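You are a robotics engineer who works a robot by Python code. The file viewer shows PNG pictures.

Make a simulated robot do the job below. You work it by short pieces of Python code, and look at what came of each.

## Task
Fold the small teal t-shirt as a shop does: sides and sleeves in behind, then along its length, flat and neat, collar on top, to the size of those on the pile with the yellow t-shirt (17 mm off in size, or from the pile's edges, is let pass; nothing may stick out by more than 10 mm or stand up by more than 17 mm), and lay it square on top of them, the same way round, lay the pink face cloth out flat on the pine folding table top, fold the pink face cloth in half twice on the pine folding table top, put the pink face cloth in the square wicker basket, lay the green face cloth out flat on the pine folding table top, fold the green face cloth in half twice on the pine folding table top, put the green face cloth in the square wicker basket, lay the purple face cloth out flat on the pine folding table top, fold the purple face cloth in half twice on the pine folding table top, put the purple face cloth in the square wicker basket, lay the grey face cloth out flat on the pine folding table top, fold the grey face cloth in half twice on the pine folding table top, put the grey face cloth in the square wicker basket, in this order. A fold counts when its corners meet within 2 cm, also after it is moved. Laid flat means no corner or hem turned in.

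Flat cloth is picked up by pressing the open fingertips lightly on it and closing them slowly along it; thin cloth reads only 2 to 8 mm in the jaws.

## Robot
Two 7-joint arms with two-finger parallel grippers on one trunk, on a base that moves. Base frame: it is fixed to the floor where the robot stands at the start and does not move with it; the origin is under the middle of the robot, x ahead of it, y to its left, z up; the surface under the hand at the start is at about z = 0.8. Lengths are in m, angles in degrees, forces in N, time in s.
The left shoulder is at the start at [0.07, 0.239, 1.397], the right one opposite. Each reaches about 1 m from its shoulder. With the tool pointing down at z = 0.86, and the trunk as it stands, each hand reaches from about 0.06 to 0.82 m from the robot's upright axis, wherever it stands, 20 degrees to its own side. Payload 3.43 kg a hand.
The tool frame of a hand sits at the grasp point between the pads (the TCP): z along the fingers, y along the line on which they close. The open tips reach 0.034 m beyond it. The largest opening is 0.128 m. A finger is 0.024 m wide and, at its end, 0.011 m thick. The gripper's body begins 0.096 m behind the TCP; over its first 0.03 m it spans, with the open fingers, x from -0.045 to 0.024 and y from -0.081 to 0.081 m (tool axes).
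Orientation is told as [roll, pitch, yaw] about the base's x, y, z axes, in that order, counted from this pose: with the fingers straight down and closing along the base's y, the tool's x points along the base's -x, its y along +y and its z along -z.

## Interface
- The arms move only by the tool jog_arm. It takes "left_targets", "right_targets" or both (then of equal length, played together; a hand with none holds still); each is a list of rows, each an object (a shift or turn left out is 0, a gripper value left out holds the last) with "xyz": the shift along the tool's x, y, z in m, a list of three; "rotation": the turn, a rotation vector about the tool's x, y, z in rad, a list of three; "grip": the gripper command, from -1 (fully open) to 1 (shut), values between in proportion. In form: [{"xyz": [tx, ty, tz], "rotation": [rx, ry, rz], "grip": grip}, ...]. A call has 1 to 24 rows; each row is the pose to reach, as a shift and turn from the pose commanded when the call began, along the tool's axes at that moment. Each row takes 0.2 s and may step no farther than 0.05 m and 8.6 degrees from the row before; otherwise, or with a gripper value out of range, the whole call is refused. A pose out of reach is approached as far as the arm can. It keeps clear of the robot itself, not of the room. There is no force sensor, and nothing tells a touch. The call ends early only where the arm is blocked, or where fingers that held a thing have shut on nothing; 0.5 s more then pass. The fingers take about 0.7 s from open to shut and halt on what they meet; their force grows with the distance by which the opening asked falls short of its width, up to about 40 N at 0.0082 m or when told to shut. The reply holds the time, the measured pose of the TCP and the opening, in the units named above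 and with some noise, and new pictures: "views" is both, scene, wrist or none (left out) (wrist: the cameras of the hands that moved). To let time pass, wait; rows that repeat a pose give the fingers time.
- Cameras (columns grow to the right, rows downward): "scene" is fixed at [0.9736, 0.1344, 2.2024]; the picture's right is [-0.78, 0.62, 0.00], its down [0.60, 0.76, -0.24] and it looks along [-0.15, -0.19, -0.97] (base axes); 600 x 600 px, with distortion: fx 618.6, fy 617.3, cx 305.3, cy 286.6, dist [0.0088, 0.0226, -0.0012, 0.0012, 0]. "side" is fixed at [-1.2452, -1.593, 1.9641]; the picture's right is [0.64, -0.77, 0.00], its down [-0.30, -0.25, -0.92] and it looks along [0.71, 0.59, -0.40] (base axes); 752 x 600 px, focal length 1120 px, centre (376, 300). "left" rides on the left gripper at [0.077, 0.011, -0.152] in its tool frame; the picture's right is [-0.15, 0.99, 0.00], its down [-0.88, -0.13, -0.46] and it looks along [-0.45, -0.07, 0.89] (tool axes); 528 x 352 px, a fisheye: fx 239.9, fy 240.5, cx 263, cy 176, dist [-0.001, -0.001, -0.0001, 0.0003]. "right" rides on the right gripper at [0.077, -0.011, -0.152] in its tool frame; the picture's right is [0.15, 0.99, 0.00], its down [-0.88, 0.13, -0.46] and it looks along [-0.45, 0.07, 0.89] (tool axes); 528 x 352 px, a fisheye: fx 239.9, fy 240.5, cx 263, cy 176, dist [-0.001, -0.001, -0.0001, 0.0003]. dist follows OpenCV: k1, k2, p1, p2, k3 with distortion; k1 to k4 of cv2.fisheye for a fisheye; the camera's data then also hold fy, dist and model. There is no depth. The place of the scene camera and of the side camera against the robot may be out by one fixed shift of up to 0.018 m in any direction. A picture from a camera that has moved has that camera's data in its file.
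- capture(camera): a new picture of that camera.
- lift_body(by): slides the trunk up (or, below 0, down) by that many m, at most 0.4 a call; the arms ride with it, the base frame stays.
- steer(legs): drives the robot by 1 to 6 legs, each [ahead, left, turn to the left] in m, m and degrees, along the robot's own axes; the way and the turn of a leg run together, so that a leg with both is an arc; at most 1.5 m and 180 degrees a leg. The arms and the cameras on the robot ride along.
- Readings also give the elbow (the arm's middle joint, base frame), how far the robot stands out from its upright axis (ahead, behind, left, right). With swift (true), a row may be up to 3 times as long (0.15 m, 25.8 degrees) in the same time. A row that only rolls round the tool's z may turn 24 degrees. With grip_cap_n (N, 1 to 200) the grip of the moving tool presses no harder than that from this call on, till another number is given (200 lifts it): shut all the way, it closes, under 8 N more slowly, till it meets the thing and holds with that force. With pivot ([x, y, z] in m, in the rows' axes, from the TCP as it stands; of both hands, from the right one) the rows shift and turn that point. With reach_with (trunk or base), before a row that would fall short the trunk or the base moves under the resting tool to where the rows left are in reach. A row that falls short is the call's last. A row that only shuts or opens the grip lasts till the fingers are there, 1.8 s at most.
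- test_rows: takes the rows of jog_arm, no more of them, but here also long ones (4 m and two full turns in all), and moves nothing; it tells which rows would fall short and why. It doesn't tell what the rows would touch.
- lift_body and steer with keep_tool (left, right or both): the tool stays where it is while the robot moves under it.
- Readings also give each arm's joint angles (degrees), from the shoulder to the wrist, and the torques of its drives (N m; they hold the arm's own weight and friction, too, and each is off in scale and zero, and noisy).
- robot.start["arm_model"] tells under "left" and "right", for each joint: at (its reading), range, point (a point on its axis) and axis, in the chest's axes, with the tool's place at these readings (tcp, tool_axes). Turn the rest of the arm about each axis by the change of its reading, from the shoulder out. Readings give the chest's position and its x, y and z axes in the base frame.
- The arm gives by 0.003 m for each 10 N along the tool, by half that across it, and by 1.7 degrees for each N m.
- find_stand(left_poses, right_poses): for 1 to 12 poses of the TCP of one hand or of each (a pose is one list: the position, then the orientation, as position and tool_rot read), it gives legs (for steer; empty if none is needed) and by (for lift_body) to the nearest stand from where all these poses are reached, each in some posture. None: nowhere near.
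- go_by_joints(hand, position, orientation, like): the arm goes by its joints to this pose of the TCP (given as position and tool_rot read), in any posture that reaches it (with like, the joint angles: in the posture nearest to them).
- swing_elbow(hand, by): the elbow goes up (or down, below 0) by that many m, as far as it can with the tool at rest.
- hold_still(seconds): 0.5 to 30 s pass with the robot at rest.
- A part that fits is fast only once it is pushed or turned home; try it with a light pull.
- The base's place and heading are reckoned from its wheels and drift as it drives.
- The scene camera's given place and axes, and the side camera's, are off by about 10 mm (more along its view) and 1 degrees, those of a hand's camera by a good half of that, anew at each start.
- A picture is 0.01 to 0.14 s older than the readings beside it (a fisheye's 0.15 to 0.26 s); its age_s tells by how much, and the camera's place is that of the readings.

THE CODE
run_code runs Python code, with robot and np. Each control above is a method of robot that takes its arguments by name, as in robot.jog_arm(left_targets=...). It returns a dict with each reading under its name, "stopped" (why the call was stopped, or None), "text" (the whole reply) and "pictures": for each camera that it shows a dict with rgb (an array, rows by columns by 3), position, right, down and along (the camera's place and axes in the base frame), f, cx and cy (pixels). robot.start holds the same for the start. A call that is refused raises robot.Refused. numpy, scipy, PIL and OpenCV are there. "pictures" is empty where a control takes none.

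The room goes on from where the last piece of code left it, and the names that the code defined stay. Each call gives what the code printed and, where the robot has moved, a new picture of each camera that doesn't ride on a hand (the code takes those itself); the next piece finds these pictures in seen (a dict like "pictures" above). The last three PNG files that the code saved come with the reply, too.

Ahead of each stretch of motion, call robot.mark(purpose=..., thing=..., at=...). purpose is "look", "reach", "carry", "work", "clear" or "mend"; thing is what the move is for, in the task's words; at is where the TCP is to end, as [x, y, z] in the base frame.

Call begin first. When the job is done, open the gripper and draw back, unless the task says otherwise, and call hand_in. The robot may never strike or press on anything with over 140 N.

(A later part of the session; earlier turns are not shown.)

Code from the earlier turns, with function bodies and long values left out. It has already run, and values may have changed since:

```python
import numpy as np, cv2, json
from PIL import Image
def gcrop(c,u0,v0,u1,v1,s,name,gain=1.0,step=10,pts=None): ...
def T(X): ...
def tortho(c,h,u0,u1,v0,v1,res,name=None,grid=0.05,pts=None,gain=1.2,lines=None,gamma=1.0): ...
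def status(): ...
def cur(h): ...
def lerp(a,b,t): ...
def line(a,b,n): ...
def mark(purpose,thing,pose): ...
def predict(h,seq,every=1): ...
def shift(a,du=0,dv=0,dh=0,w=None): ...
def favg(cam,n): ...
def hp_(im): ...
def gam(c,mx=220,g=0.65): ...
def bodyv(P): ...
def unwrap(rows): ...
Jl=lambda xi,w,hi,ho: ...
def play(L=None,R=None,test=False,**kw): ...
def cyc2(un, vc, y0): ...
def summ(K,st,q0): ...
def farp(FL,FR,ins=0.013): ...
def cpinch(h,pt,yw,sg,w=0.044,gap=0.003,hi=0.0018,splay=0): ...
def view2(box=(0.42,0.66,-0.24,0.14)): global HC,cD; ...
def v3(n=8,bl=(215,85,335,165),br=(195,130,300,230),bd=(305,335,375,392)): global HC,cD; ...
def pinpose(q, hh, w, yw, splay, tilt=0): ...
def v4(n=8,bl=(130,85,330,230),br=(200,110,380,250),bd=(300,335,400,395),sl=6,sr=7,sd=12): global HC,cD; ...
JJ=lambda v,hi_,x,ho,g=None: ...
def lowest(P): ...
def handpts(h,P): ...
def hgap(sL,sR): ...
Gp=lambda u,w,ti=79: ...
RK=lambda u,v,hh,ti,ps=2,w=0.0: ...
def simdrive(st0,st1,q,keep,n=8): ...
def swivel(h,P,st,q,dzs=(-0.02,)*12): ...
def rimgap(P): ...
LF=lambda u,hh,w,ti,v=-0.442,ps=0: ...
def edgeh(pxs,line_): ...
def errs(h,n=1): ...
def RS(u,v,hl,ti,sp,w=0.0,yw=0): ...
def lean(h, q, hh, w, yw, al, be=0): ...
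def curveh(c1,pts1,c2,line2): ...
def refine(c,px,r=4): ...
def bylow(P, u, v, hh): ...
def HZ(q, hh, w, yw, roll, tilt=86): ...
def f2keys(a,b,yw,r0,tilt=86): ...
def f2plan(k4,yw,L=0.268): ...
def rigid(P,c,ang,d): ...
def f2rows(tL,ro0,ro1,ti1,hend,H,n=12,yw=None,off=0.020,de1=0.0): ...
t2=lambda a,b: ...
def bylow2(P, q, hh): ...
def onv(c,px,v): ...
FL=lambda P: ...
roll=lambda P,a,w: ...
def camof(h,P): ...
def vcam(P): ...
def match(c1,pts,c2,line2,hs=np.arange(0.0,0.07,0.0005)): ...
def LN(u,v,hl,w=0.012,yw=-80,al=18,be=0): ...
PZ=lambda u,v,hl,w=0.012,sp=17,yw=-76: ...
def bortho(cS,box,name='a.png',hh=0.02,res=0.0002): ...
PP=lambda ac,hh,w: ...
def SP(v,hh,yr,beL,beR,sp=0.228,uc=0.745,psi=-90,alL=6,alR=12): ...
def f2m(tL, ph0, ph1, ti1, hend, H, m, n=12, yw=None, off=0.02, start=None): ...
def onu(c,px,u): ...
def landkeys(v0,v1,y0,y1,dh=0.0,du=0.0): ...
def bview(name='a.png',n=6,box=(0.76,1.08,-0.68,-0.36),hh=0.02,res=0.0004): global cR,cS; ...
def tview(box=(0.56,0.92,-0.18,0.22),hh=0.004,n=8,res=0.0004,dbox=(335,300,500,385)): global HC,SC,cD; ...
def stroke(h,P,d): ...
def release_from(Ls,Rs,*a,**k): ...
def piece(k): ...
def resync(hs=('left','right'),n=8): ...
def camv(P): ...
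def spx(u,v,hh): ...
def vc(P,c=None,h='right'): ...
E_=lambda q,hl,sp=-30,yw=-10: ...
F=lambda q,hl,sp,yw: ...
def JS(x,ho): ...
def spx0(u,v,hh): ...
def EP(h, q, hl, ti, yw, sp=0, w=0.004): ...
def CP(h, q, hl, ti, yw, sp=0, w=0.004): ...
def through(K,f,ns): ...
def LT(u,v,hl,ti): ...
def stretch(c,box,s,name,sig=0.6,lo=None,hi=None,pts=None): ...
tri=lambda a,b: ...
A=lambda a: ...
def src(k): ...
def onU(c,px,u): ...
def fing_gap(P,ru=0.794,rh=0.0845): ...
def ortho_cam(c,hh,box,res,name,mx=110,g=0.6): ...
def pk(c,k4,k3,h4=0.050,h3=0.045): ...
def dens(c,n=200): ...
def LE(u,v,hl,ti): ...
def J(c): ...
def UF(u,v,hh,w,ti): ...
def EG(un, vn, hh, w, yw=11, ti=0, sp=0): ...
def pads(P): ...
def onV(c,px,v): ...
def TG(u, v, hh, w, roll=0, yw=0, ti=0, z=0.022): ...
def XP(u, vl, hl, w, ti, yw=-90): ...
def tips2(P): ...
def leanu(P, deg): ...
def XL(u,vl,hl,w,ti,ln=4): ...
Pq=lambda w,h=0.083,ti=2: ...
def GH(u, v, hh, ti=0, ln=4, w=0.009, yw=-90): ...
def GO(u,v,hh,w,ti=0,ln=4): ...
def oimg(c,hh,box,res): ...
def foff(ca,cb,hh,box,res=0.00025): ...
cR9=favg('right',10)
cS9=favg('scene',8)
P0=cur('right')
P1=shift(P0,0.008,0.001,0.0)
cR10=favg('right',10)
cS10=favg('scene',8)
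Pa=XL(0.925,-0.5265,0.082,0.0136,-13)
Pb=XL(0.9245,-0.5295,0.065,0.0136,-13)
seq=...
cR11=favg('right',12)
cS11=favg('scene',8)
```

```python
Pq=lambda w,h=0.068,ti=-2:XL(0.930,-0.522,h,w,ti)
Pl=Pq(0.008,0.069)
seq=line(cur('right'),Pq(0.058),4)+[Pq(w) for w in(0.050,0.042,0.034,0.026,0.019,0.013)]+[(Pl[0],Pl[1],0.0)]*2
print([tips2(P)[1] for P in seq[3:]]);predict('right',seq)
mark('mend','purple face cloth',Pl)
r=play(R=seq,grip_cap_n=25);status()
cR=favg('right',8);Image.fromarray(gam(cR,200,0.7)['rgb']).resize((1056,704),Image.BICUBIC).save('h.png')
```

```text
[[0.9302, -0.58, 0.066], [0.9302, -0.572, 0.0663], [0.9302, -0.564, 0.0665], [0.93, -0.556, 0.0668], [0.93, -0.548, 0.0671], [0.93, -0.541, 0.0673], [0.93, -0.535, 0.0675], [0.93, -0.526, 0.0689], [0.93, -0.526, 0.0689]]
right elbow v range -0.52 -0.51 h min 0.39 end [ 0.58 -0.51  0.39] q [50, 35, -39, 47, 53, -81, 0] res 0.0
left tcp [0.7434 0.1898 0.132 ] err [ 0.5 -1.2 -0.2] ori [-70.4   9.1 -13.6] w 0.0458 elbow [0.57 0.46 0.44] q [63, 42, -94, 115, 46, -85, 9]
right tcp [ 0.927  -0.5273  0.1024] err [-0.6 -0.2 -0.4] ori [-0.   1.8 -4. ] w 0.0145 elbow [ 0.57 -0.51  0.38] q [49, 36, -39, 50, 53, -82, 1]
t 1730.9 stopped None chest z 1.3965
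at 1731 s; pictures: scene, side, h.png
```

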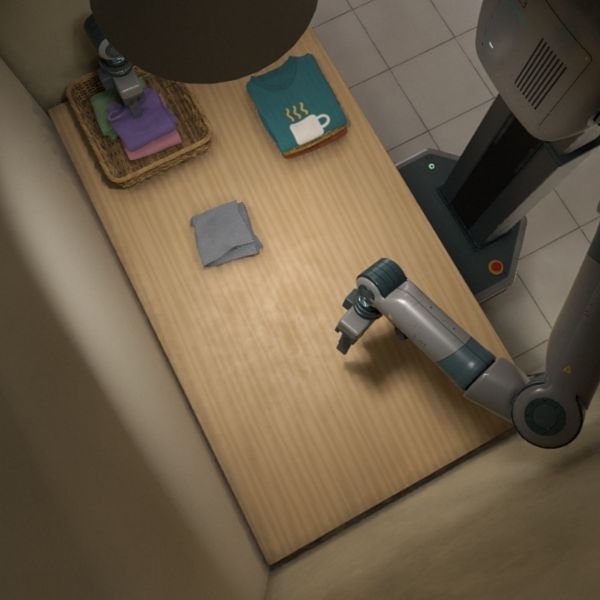

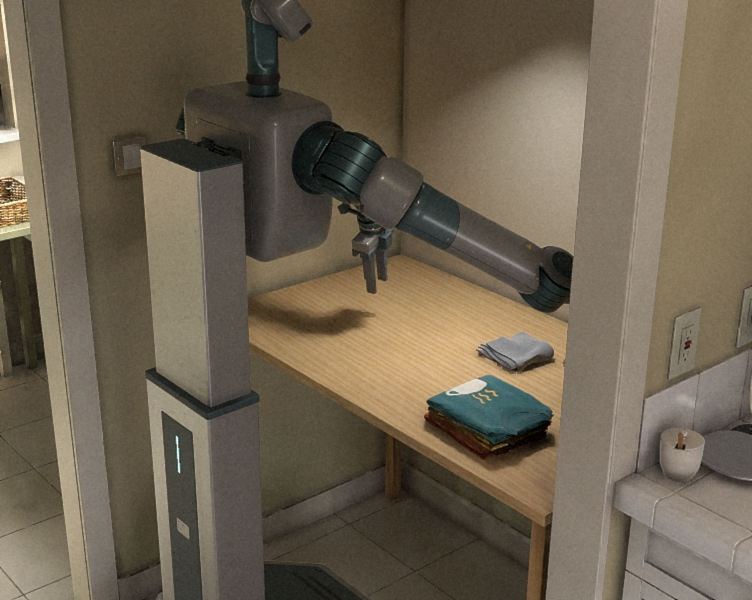

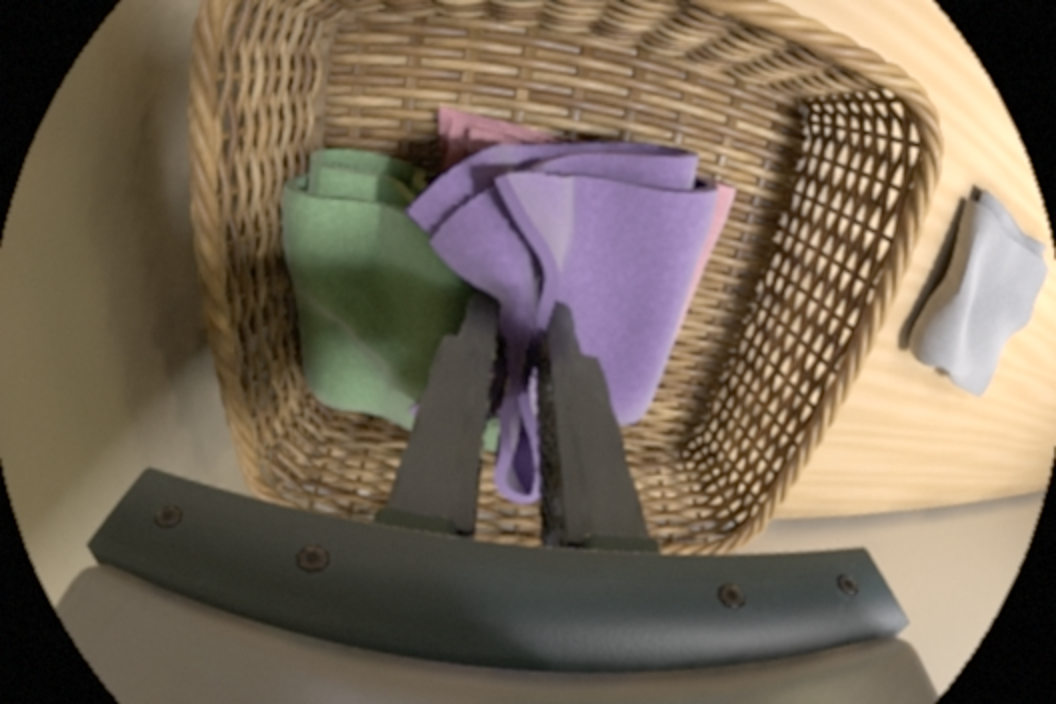

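```python
cRA=cR;cSA=favg('scene',8)
wp=[(0.930,-0.528,0.080,-2),(0.930,-0.524,0.093,-1),(0.930,-0.517,0.105,0),(0.930,-0.508,0.116,2)]
seq=[GH(u,v,h,ti,4) for u,v,h,ti in wp]
r=play(R=seq,grip_cap_n=25);status()
cRB=favg('right',8);Image.fromarray(gam(cRB,200,0.7)['rgb']).resize((1056,704),Image.BICUBIC).save('h.png')
cSB=favg('scene',8);tortho(gam(dict(cSB),165,0.9),0.055,0.80,1.06,-0.64,-0.36,0.0003,'b.png',grid=0.01,gain=1.0)
```

```text
left tcp [0.7435 0.1898 0.132 ] err [ 0.6 -1.2 -0.2] ori [-70.4   9.1 -13.6] w 0.0458 elbow [0.57 0.46 0.44] q [63, 42, -94, 115, 46, -85, 9]
right tcp [ 0.9269 -0.507   0.15  ] err [-0.7 -0.2  0.1] ori [-0.2 -1.8 -3.9] w 0.0145 elbow [ 0.57 -0.52  0.39] q [50, 38, -40, 61, 50, -89, 9]
t 1732.3 stopped None chest z 1.3965
at 1732 s; pictures: scene, side, h.png, b.png
```

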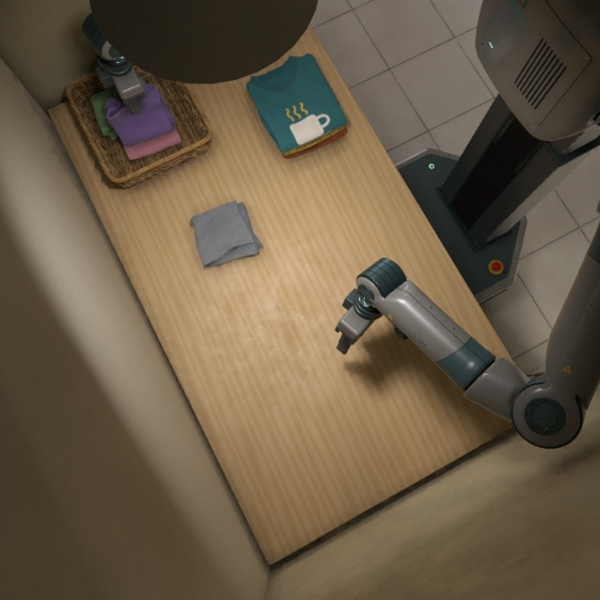

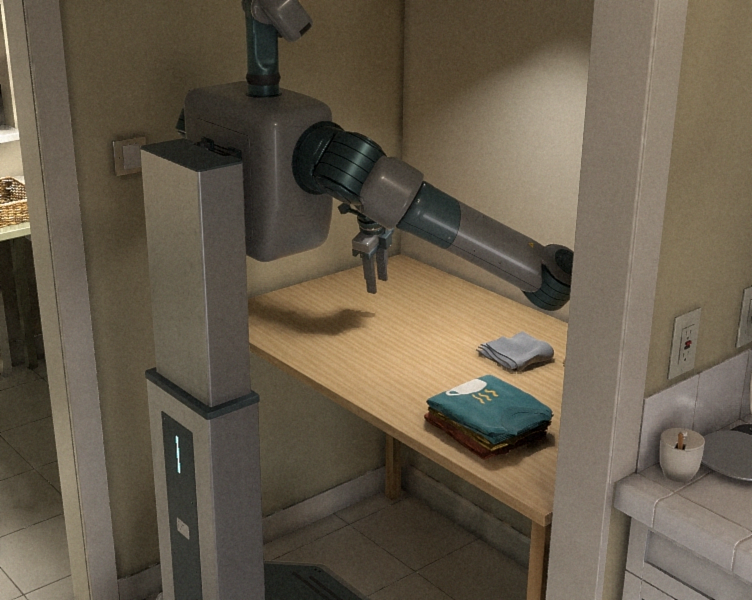

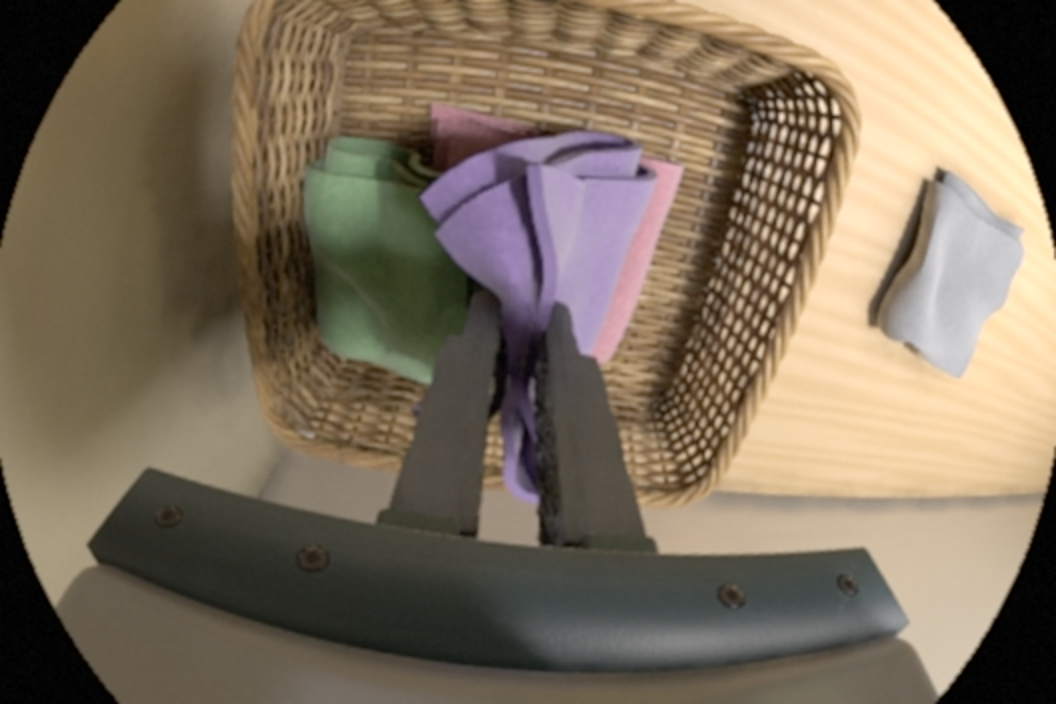

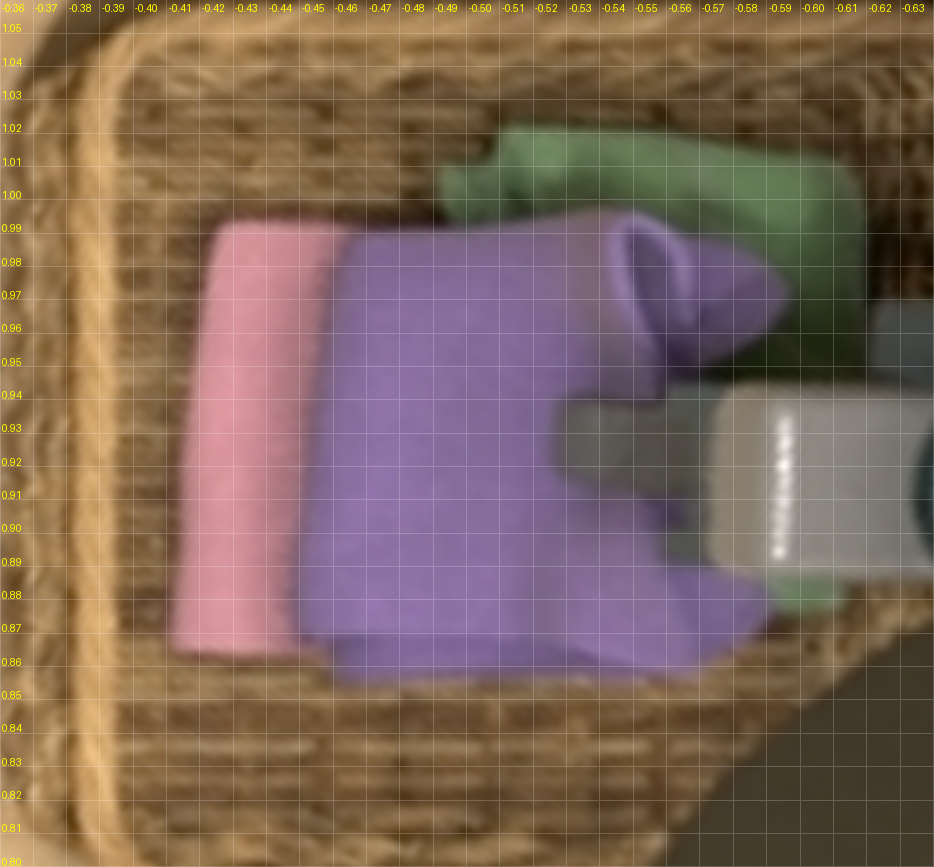

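```python
wp=[(0.930,-0.497,0.131,3,4),(0.930,-0.484,0.148,4,4),(0.930,-0.471,0.166,4,5),(0.929,-0.457,0.186,4,6),(0.927,-0.440,0.207,4,8),(0.922,-0.416,0.226,3,10),(0.913,-0.384,0.236,2,12),(0.899,-0.346,0.238,0,13),(0.880,-0.306,0.235,-2,14),(0.856,-0.268,0.228,-4,15),(0.829,-0.232,0.218,-6,15),(0.800,-0.198,0.205,-8,15),(0.772,-0.166,0.190,-10,14),(0.746,-0.136,0.174,-12,13),(0.724,-0.108,0.157,-13,11),(0.707,-0.083,0.141,-14,9),(0.696,-0.061,0.126,-15,7),(0.691,-0.041,0.110,-15,6),(0.690,-0.023,0.094,-15,5),(0.690,-0.006,0.078,-15,4),(0.690,0.010,0.062,-15,4),(0.690,0.024,0.047,-15,4),(0.690,0.035,0.034,-15,4),(0.690,0.042,0.025,-15,4)]
sR=[GH(u,v,h,ti,ln) for u,v,h,ti,ln in wp]
L0=cur('left');LP2=shift(L0,-0.04,0.085,0.0)
sL=[L0]*8+line(L0,LP2,6);sL+=[LP2]*(len(sR)-len(sL))
for k in(7,12,17,24): predict('right',sR[:k])
EL=predict('left',sL);print(hgap(sL,sR).min());rr=play(sL,sR,test=True)
```

```text
right elbow v range -0.53 -0.52 h min 0.39 end [ 0.57 -0.52  0.39] q [51, 37, -38, 90, 49, -102, 30] res 0.0
right elbow v range -0.53 -0.47 h min 0.31 end [ 0.54 -0.47  0.31] q [38, 29, -40, 115, 45, -104, 52] res 0.0
right elbow v range -0.53 -0.39 h min 0.25 end [ 0.5  -0.39  0.25] q [29, 18, -48, 117, 39, -102, 61] res 0.0
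right elbow v range -0.53 -0.31 h min 0.22 end [ 0.49 -0.31  0.22] q [27, 7, -55, 97, 31, -90, 59] res 0.0002
left elbow v range 0.46 0.53 h min 0.44 end [0.51 0.53 0.46] q [61, 55, -95, 120, 44, -79, 5] res 0.0
0.114
test 24 rows: every row is in reach
at 1732 s; pictures: scene, side
```

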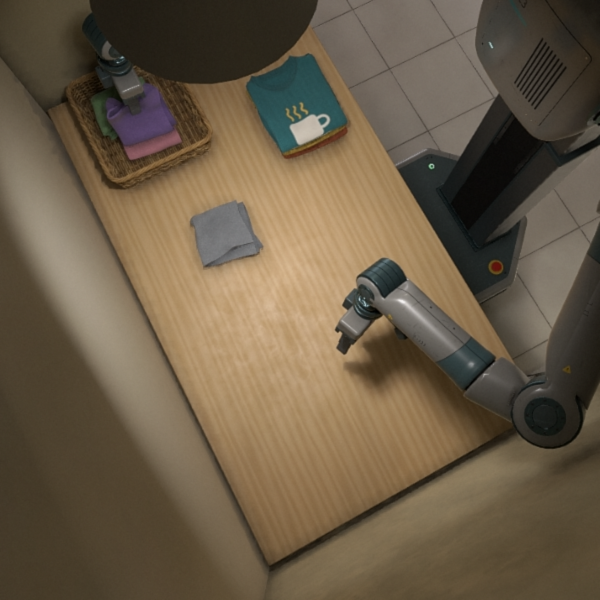

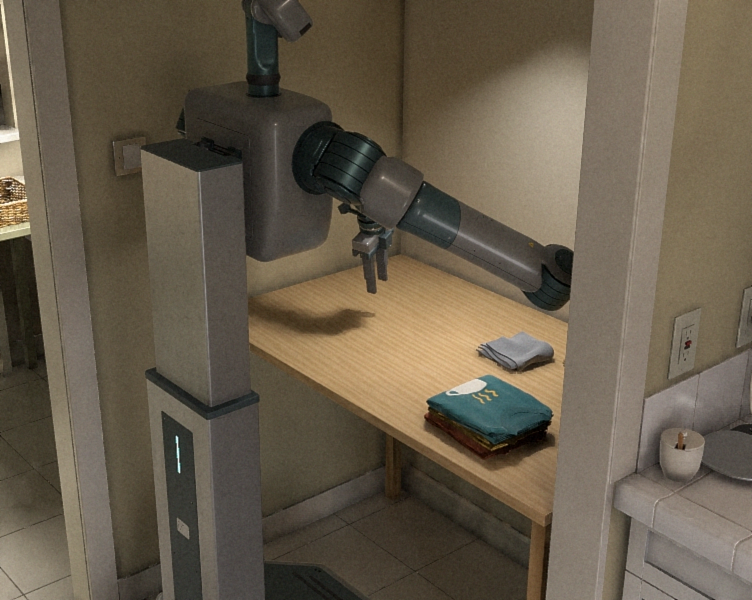

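```python
wp=[(0.930,-0.497,0.131,3,4),(0.930,-0.484,0.148,4,4),(0.930,-0.471,0.166,4,5),(0.929,-0.457,0.186,4,6),(0.927,-0.440,0.207,4,8),(0.922,-0.416,0.226,3,10),(0.913,-0.384,0.236,2,12),(0.899,-0.346,0.238,1,13),(0.880,-0.308,0.236,0,14),(0.856,-0.273,0.230,0,15),(0.829,-0.240,0.221,0,15),(0.800,-0.209,0.209,0,15),(0.772,-0.180,0.194,0,14),(0.746,-0.152,0.177,0,13),(0.724,-0.126,0.159,0,11),(0.707,-0.102,0.142,0,9),(0.698,-0.081,0.126,0,7),(0.694,-0.061,0.110,0,6),(0.693,-0.043,0.094,0,5),(0.693,-0.026,0.078,0,4),(0.693,-0.010,0.062,0,4),(0.693,0.004,0.047,0,4),(0.693,0.015,0.034,0,4),(0.693,0.022,0.025,0,4)]
sR=[GH(u,v,h,ti,ln) for u,v,h,ti,ln in wp]
for k in(12,17): predict('right',sR[:k])
E=predict('right',sR);g=hgap([L0]*len(sR),sR).min();print(g);rr=play(None,sR,test=True)
if 'every row' in rr['text'] and g>0.035 and E[:,2].min()>0.195:
    mark('mend','purple face cloth',sR[-1]);r=play(None,sR,grip_cap_n=25);status()
    cR=favg('right',6);Image.fromarray(gam(cR,230,0.7)['rgb']).resize((1056,704),Image.BICUBIC).save('h.png')
    cS=favg('scene',16);cSB2=cS;tortho(gam(dict(cS),165,0.9),0.035,0.80,1.06,-0.64,-0.36,0.0003,'b.png',grid=0.01,gain=1.0)
    tortho(gam(dict(cS),215,0.9),0.012,0.58,0.98,-0.28,0.12,0.0005,'a.png',grid=0.02,gain=1.0)
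```

```text
right elbow v range -0.53 -0.46 h min 0.32 end [ 0.56 -0.46  0.32] q [41, 28, -44, 115, 41, -111, 55] res 0.0
right elbow v range -0.53 -0.36 h min 0.26 end [ 0.54 -0.36  0.26] q [35, 15, -55, 114, 34, -114, 66] res 0.0
right elbow v range -0.53 -0.28 h min 0.24 end [ 0.52 -0.28  0.24] q [32, 4, -62, 92, 27, -102, 65] res 0.0002
0.014
test 24 rows: every row is in reach
at 1732 s; pictures: scene, side
```

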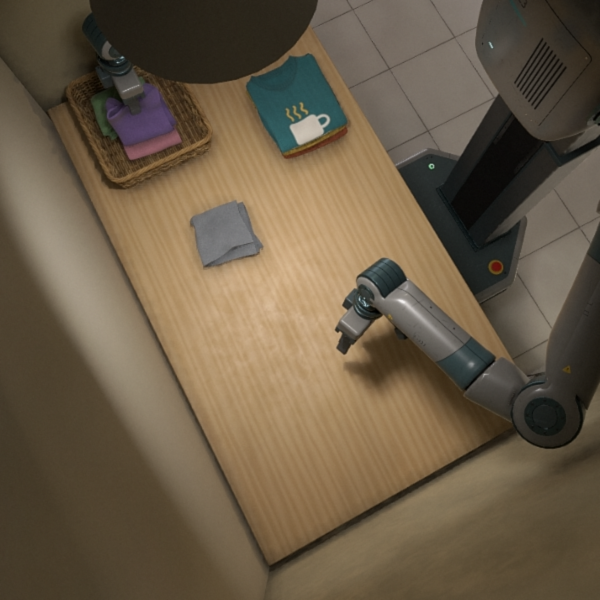

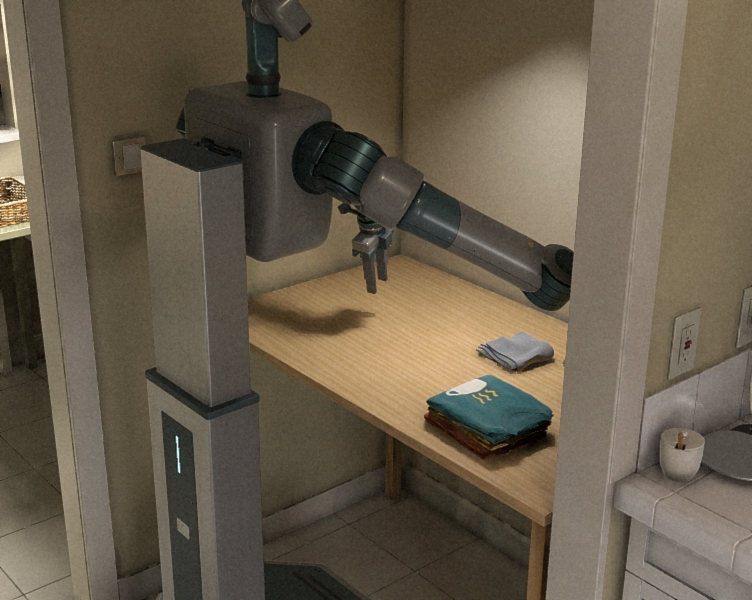

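```python
sR=[GH(u,v-0.006*min(1,max(0,(i-11)/6)),h,ti-9*min(1,max(0,(i-9)/8)),ln) for i,(u,v,h,ti,ln) in enumerate(wp)]
E=predict('right',sR);g=hgap([L0]*len(sR),sR).min();print(g);rr=play(None,sR,test=True)
if 'every row' in rr['text'] and g>0.035 and E[:,2].min()>0.195:
    mark('mend','purple face cloth',sR[-1]);r=play(None,sR,grip_cap_n=25);status()
    cR=favg('right',6);Image.fromarray(gam(cR,230,0.7)['rgb']).resize((1056,704),Image.BICUBIC).save('h.png')
    cS=favg('scene',16);cSB2=cS;tortho(gam(dict(cS),165,0.9),0.035,0.80,1.06,-0.64,-0.36,0.0003,'b.png',grid=0.01,gain=1.0)
    tortho(gam(dict(cS),215,0.9),0.012,0.58,0.98,-0.28,0.12,0.0005,'a.png',grid=0.02,gain=1.0)
```

```text
right elbow v range -0.53 -0.31 h min 0.23 end [ 0.5  -0.31  0.23] q [28, 8, -57, 97, 30, -95, 61] res 0.0002
0.037
test 24 rows: every row is in reach
left tcp [0.7433 0.191  0.1318] err [ 0.4 -0.  -0.4] ori [-70.4   9.1 -13.6] w 0.0458 elbow [0.58 0.46 0.44] q [63, 42, -94, 114, 46, -85, 8]
right tcp [0.6897 0.012  0.0599] err [-1.   1.3  1.4] ori [ 0.2  8.6 -4.2] w 0.0145 elbow [ 0.54 -0.33  0.26] q [35, 11, -67, 98, 36, -91, 70]
t 1737.7 stopped None chest z 1.3966
at 1752 s; pictures: scene, side, h.png, b.png, a.png
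```

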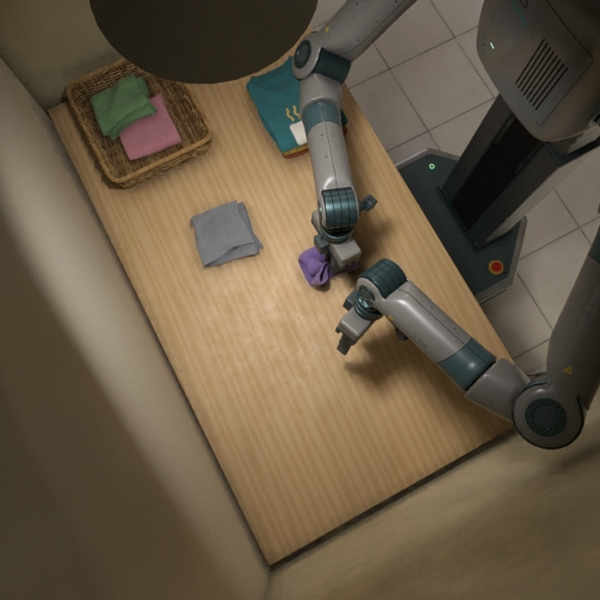

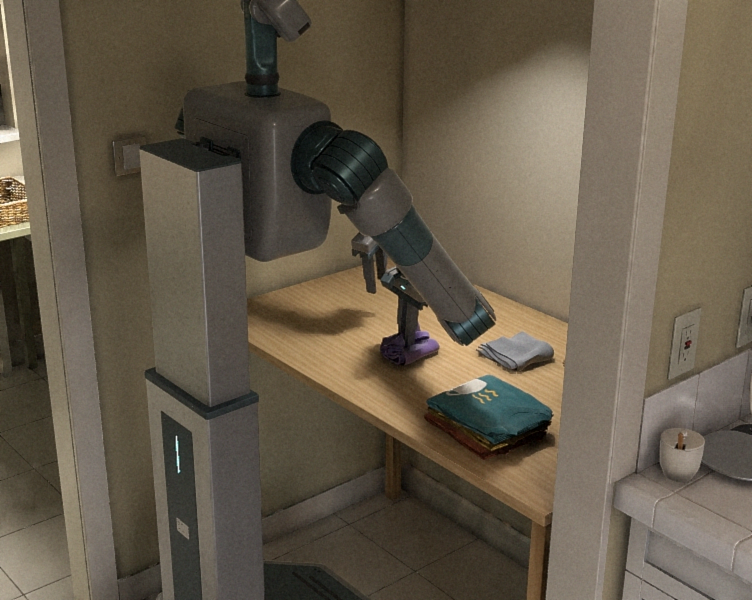

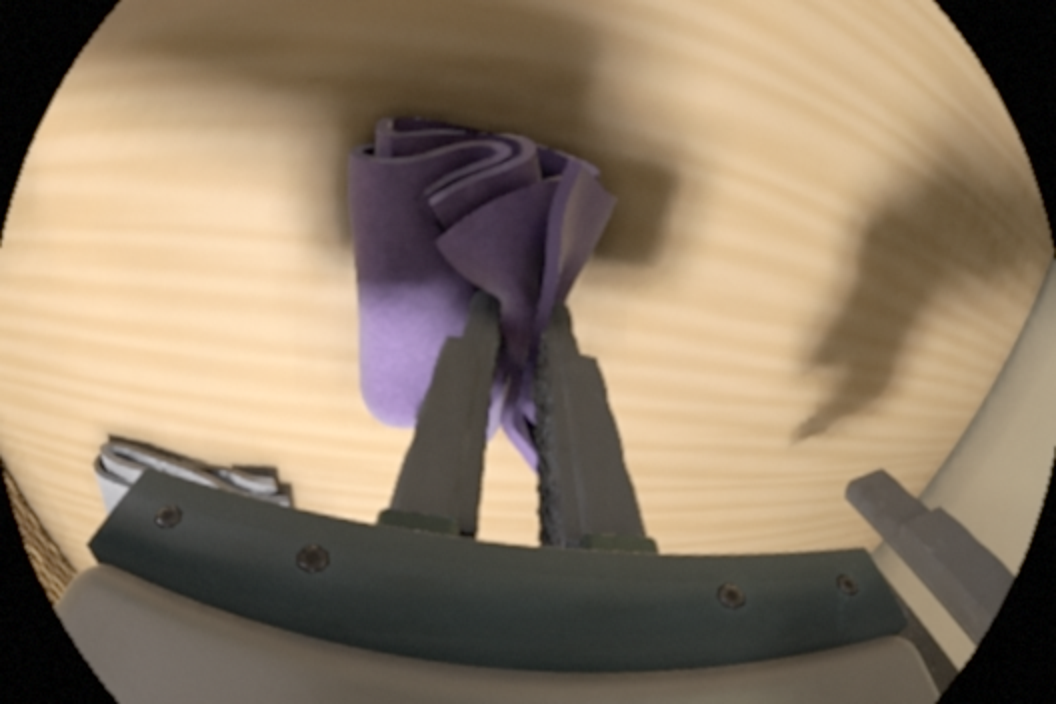

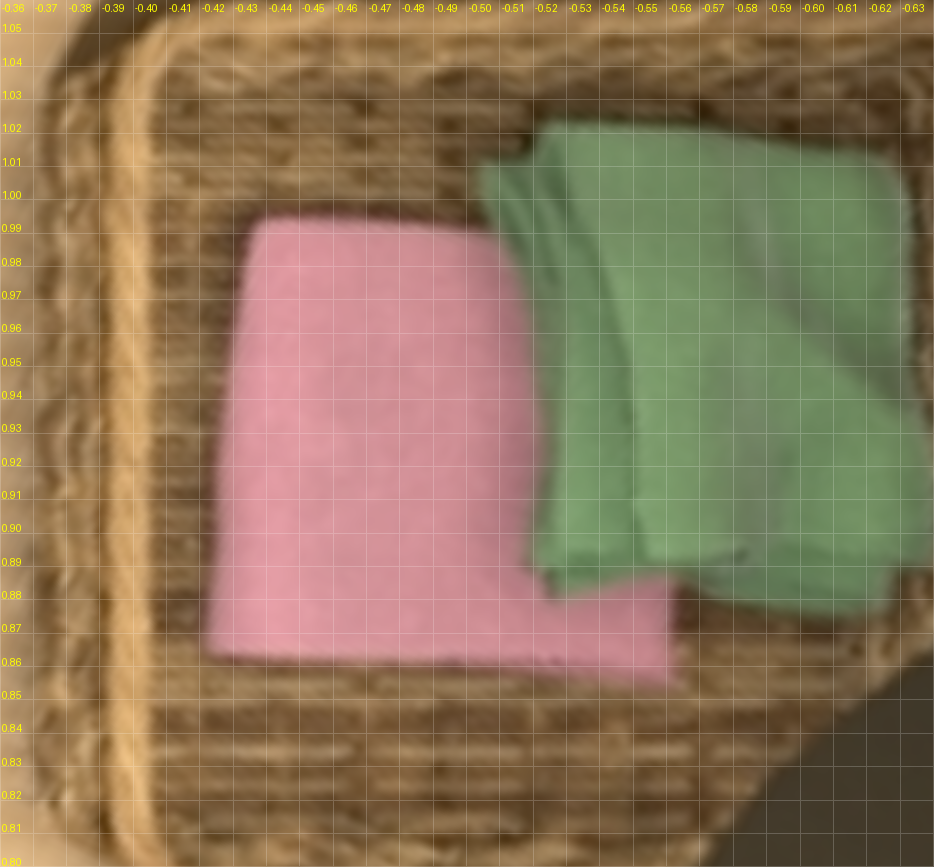

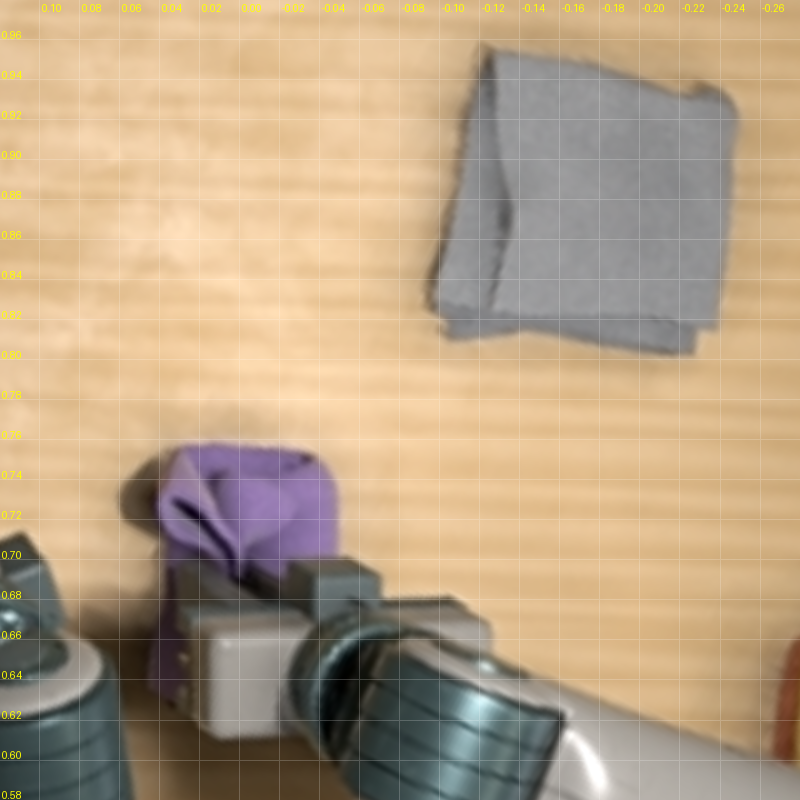

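```python
def GO2(u,v,hh,w,ti,ln):
    P=GH(u,v,hh,ti,ln);return (P[0],P[1],w)
seq=[GO2(0.693,0.018,0.026,0.026,-9,4),GO2(0.693,0.020,0.029,0.042,-10,4),GO2(0.693,0.020,0.042,0.052,-10,4),GO2(0.694,0.014,0.065,0.054,-9,4),GO2(0.700,-0.005,0.088,0.052,-8,5),GO2(0.715,-0.040,0.104,0.05,-6,6)]
seq+=[GO2(0.737,-0.080,0.114,0.048,-5,7),GO2(0.762,-0.120,0.120,0.046,-4,8),GO2(0.787,-0.160,0.124,0.044,-3,8),GO2(0.812,-0.200,0.127,0.042,-2,8),GO2(0.836,-0.241,0.129,0.04,-1,8),GO2(0.858,-0.283,0.130,0.04,0,7),GO2(0.877,-0.326,0.130,0.04,0,6),GO2(0.893,-0.370,0.129,0.04,0,5),GO2(0.905,-0.412,0.125,0.04,0,4),GO2(0.912,-0.448,0.117,0.04,0,4),GO2(0.915,-0.472,0.106,0.04,0,4),GO2(0.915,-0.482,0.098,0.04,0,4)]
E=predict('right',seq);g=hgap([L0]*len(seq),seq).min();print(g);rr=play(None,seq,test=True)
if 'every row' in rr['text'] and g>0.025 and E[:,2].min()>0.195:
    mark('mend','green face cloth',seq[-1]);r=play(None,seq);status()
    cG1=favg('right',12);Image.fromarray(gam(cG1,200,0.7)['rgb']).resize((1056,704),Image.BICUBIC).save('h.png')
    ortho_cam(cG1,0.035,(0.83,1.03,-0.64,-0.44),0.0002,'b.png',150,0.6);print(T(cG1['position']))
    cS=favg('scene',8);tortho(gam(dict(cS),215,0.9),0.012,0.58,0.98,-0.28,0.12,0.0005,'a.png',grid=0.02,gain=1.0)
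```

```text
right elbow v range -0.54 -0.33 h min 0.26 end [ 0.56 -0.54  0.41] q [52, 41, -53, 63, 60, -82, 14] res 0.0001
0.034
test 18 rows: every row is in reach
left tcp [0.7435 0.1898 0.132 ] err [ 0.6 -1.2 -0.2] ori [-70.4   9.1 -13.6] w 0.0458 elbow [0.58 0.46 0.44] q [63, 42, -94, 115, 46, -85, 9]
right tcp [ 0.9118 -0.4827  0.1314] err [-0.9 -0.7 -0.5] ori [ 0.2  0.3 -3.9] w 0.0397 elbow [ 0.56 -0.54  0.4 ] q [52, 42, -52, 65, 60, -83, 15]
t 1760.3 stopped None chest z 1.3959
[ 0.82690835 -0.4929359   0.26616328]
at 1760 s; pictures: scene, side, h.png, b.png, a.png
```

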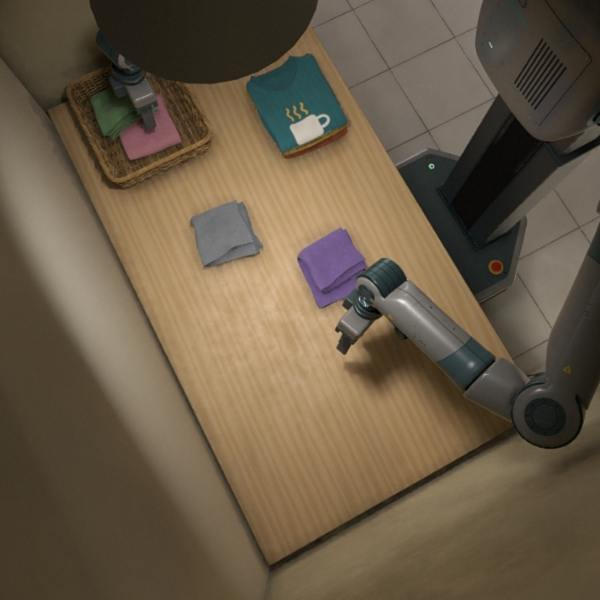

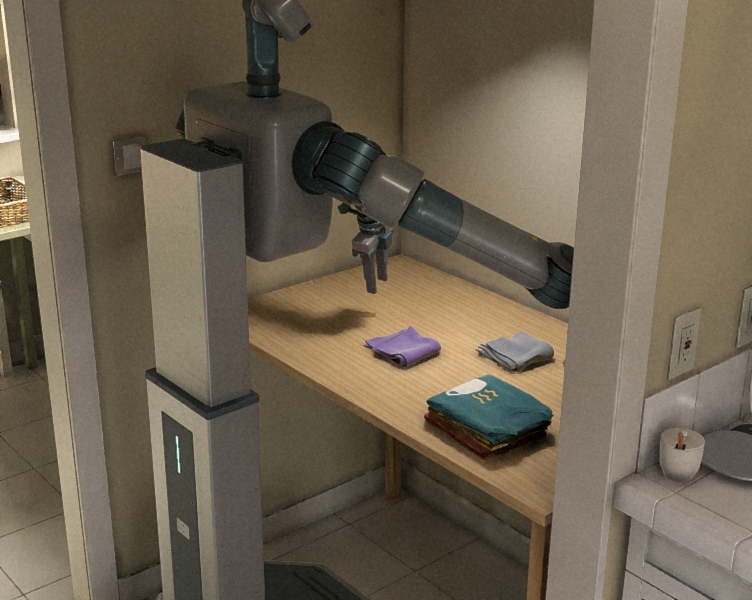

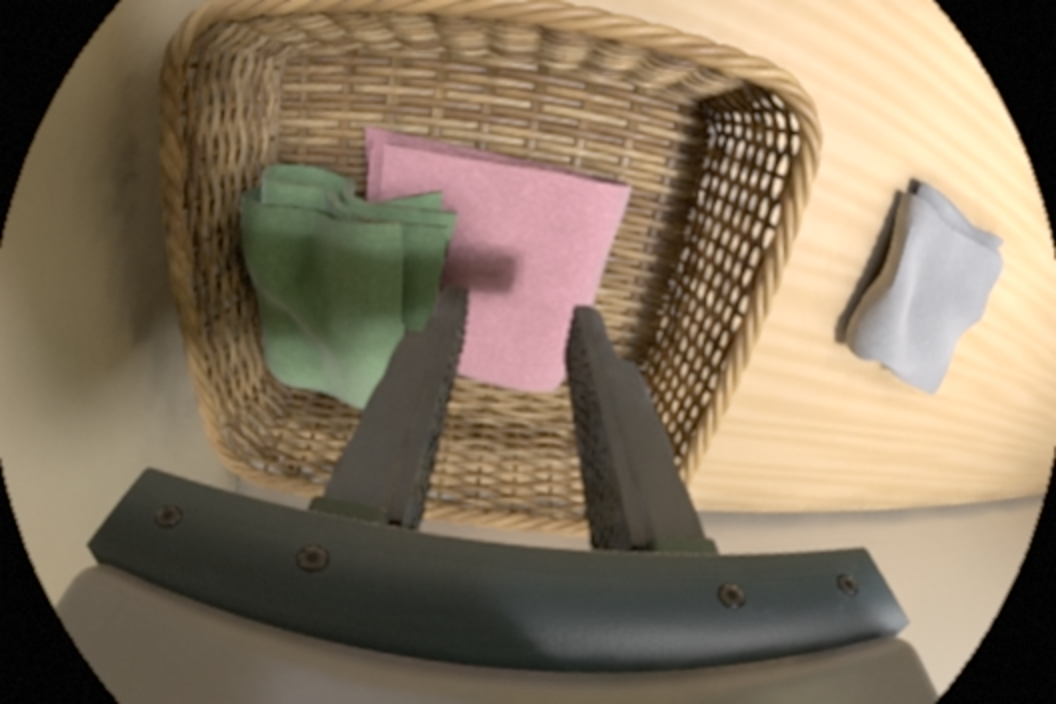

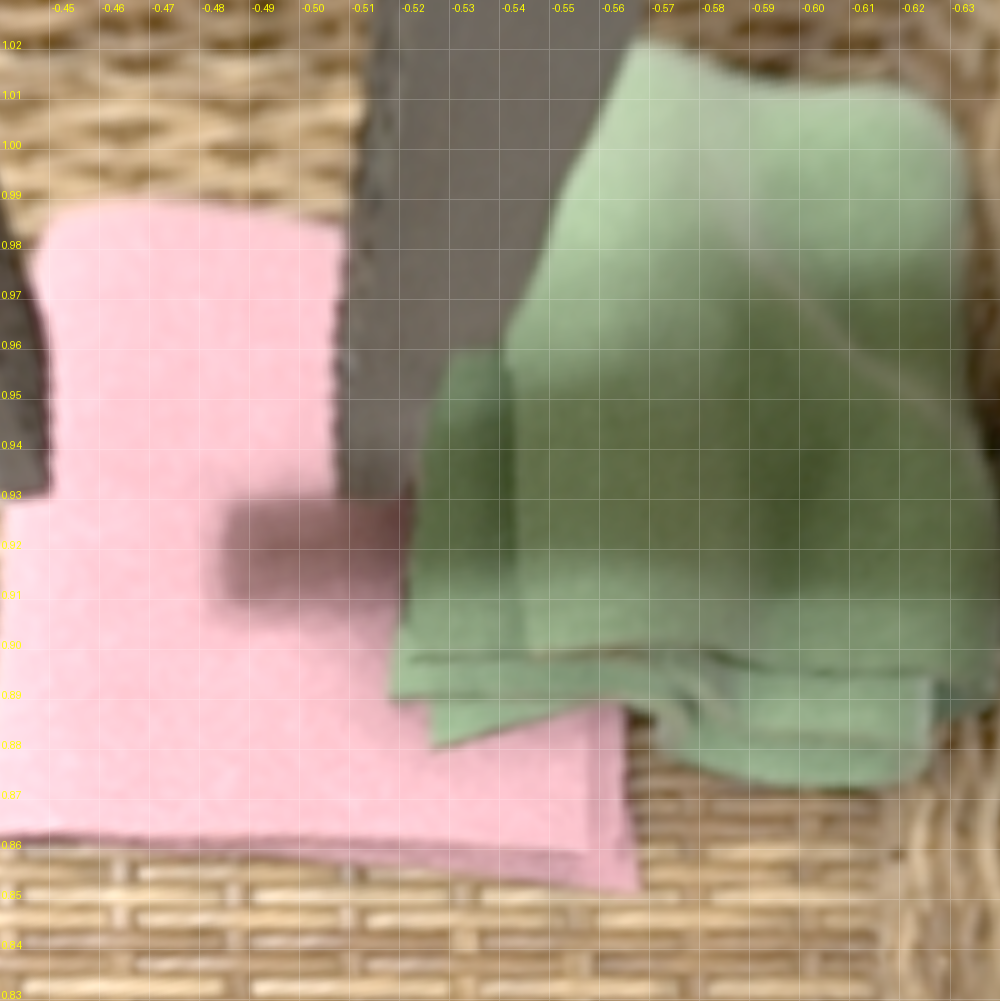

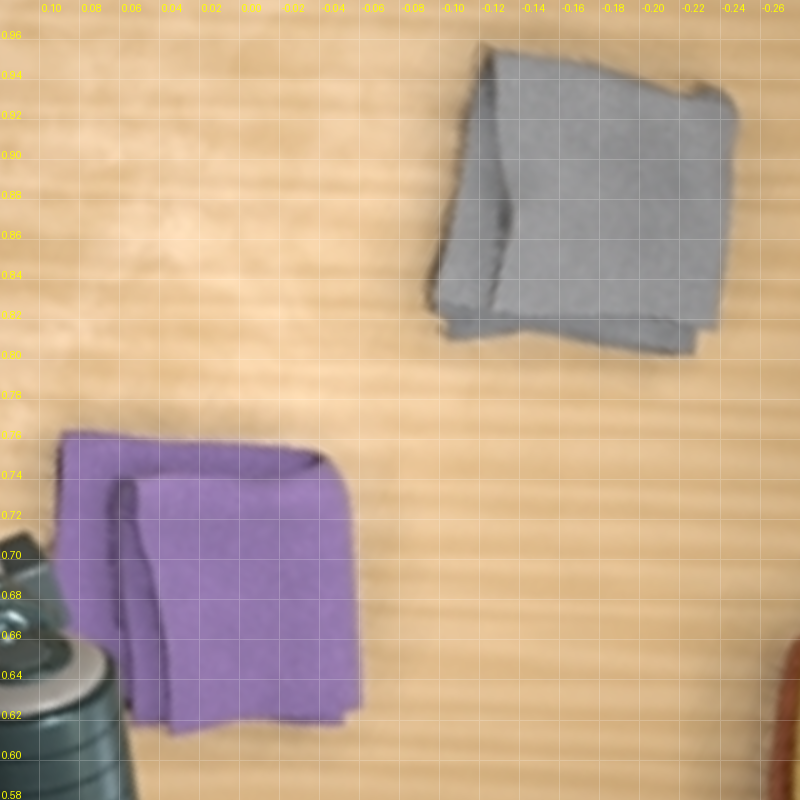

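```python
ti=13;w=0.065
P1=XL(0.915,-0.485,0.0295,w,ti);print(tips2(P1))
seq=[lerp(cur('right'),shift(P1,dh=0.03),0.5),shift(P1,dh=0.03),shift(P1,dh=0.014),shift(P1,dh=0.004),P1]
seq+=[shift(P1,-0.027*t,0.014*min(1,t*1.3)) for t in(0.1,0.28,0.5,0.72,0.9,1.0)]
E=predict('right',seq);print([rimgap(p) for p in seq[-1:]]);rr=play(None,seq,test=True)
mark('mend','green face cloth',seq[-1]);r=play(None,seq);status()
cG2=favg('right',12);Image.fromarray(gam(cG2,200,0.7)['rgb']).resize((1056,704),Image.BICUBIC).save('h.png')
ortho_cam(cG2,0.035,(0.80,1.0,-0.64,-0.44),0.0002,'b.png',150,0.6);print(T(cG2['position']))
cS=favg('scene',8);tortho(gam(dict(cS),165,0.9),0.035,0.80,1.06,-0.64,-0.36,0.0003,'a.png',grid=0.01,gain=1.0)
```

```text
[[0.915, -0.485, 0.0295], [0.914, -0.5483, 0.0441]]
right elbow v range -0.53 -0.51 h min 0.38 end [ 0.55 -0.53  0.38] q [48, 40, -59, 66, 47, -80, 24] res 0.0002
[(0.086, 0.055)]
test 11 rows: every row is in reach
left tcp [0.7433 0.19   0.132 ] err [ 0.5 -1.  -0.2] ori [-70.4   9.1 -13.6] w 0.0458 elbow [0.58 0.46 0.44] q [63, 42, -94, 115, 46, -85, 9]
right tcp [ 0.8847 -0.4942  0.0701] err [-0.5  0.8  0.2] ori [ -0.2 -13.1  -4.2] w 0.0647 elbow [ 0.55 -0.54  0.38] q [47, 40, -58, 68, 46, -81, 25]
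t 1763.0 stopped None chest z 1.3959
[ 0.79912165 -0.47121731  0.20252834]
at 1763 s; pictures: scene, side, h.png, b.png, a.png
```

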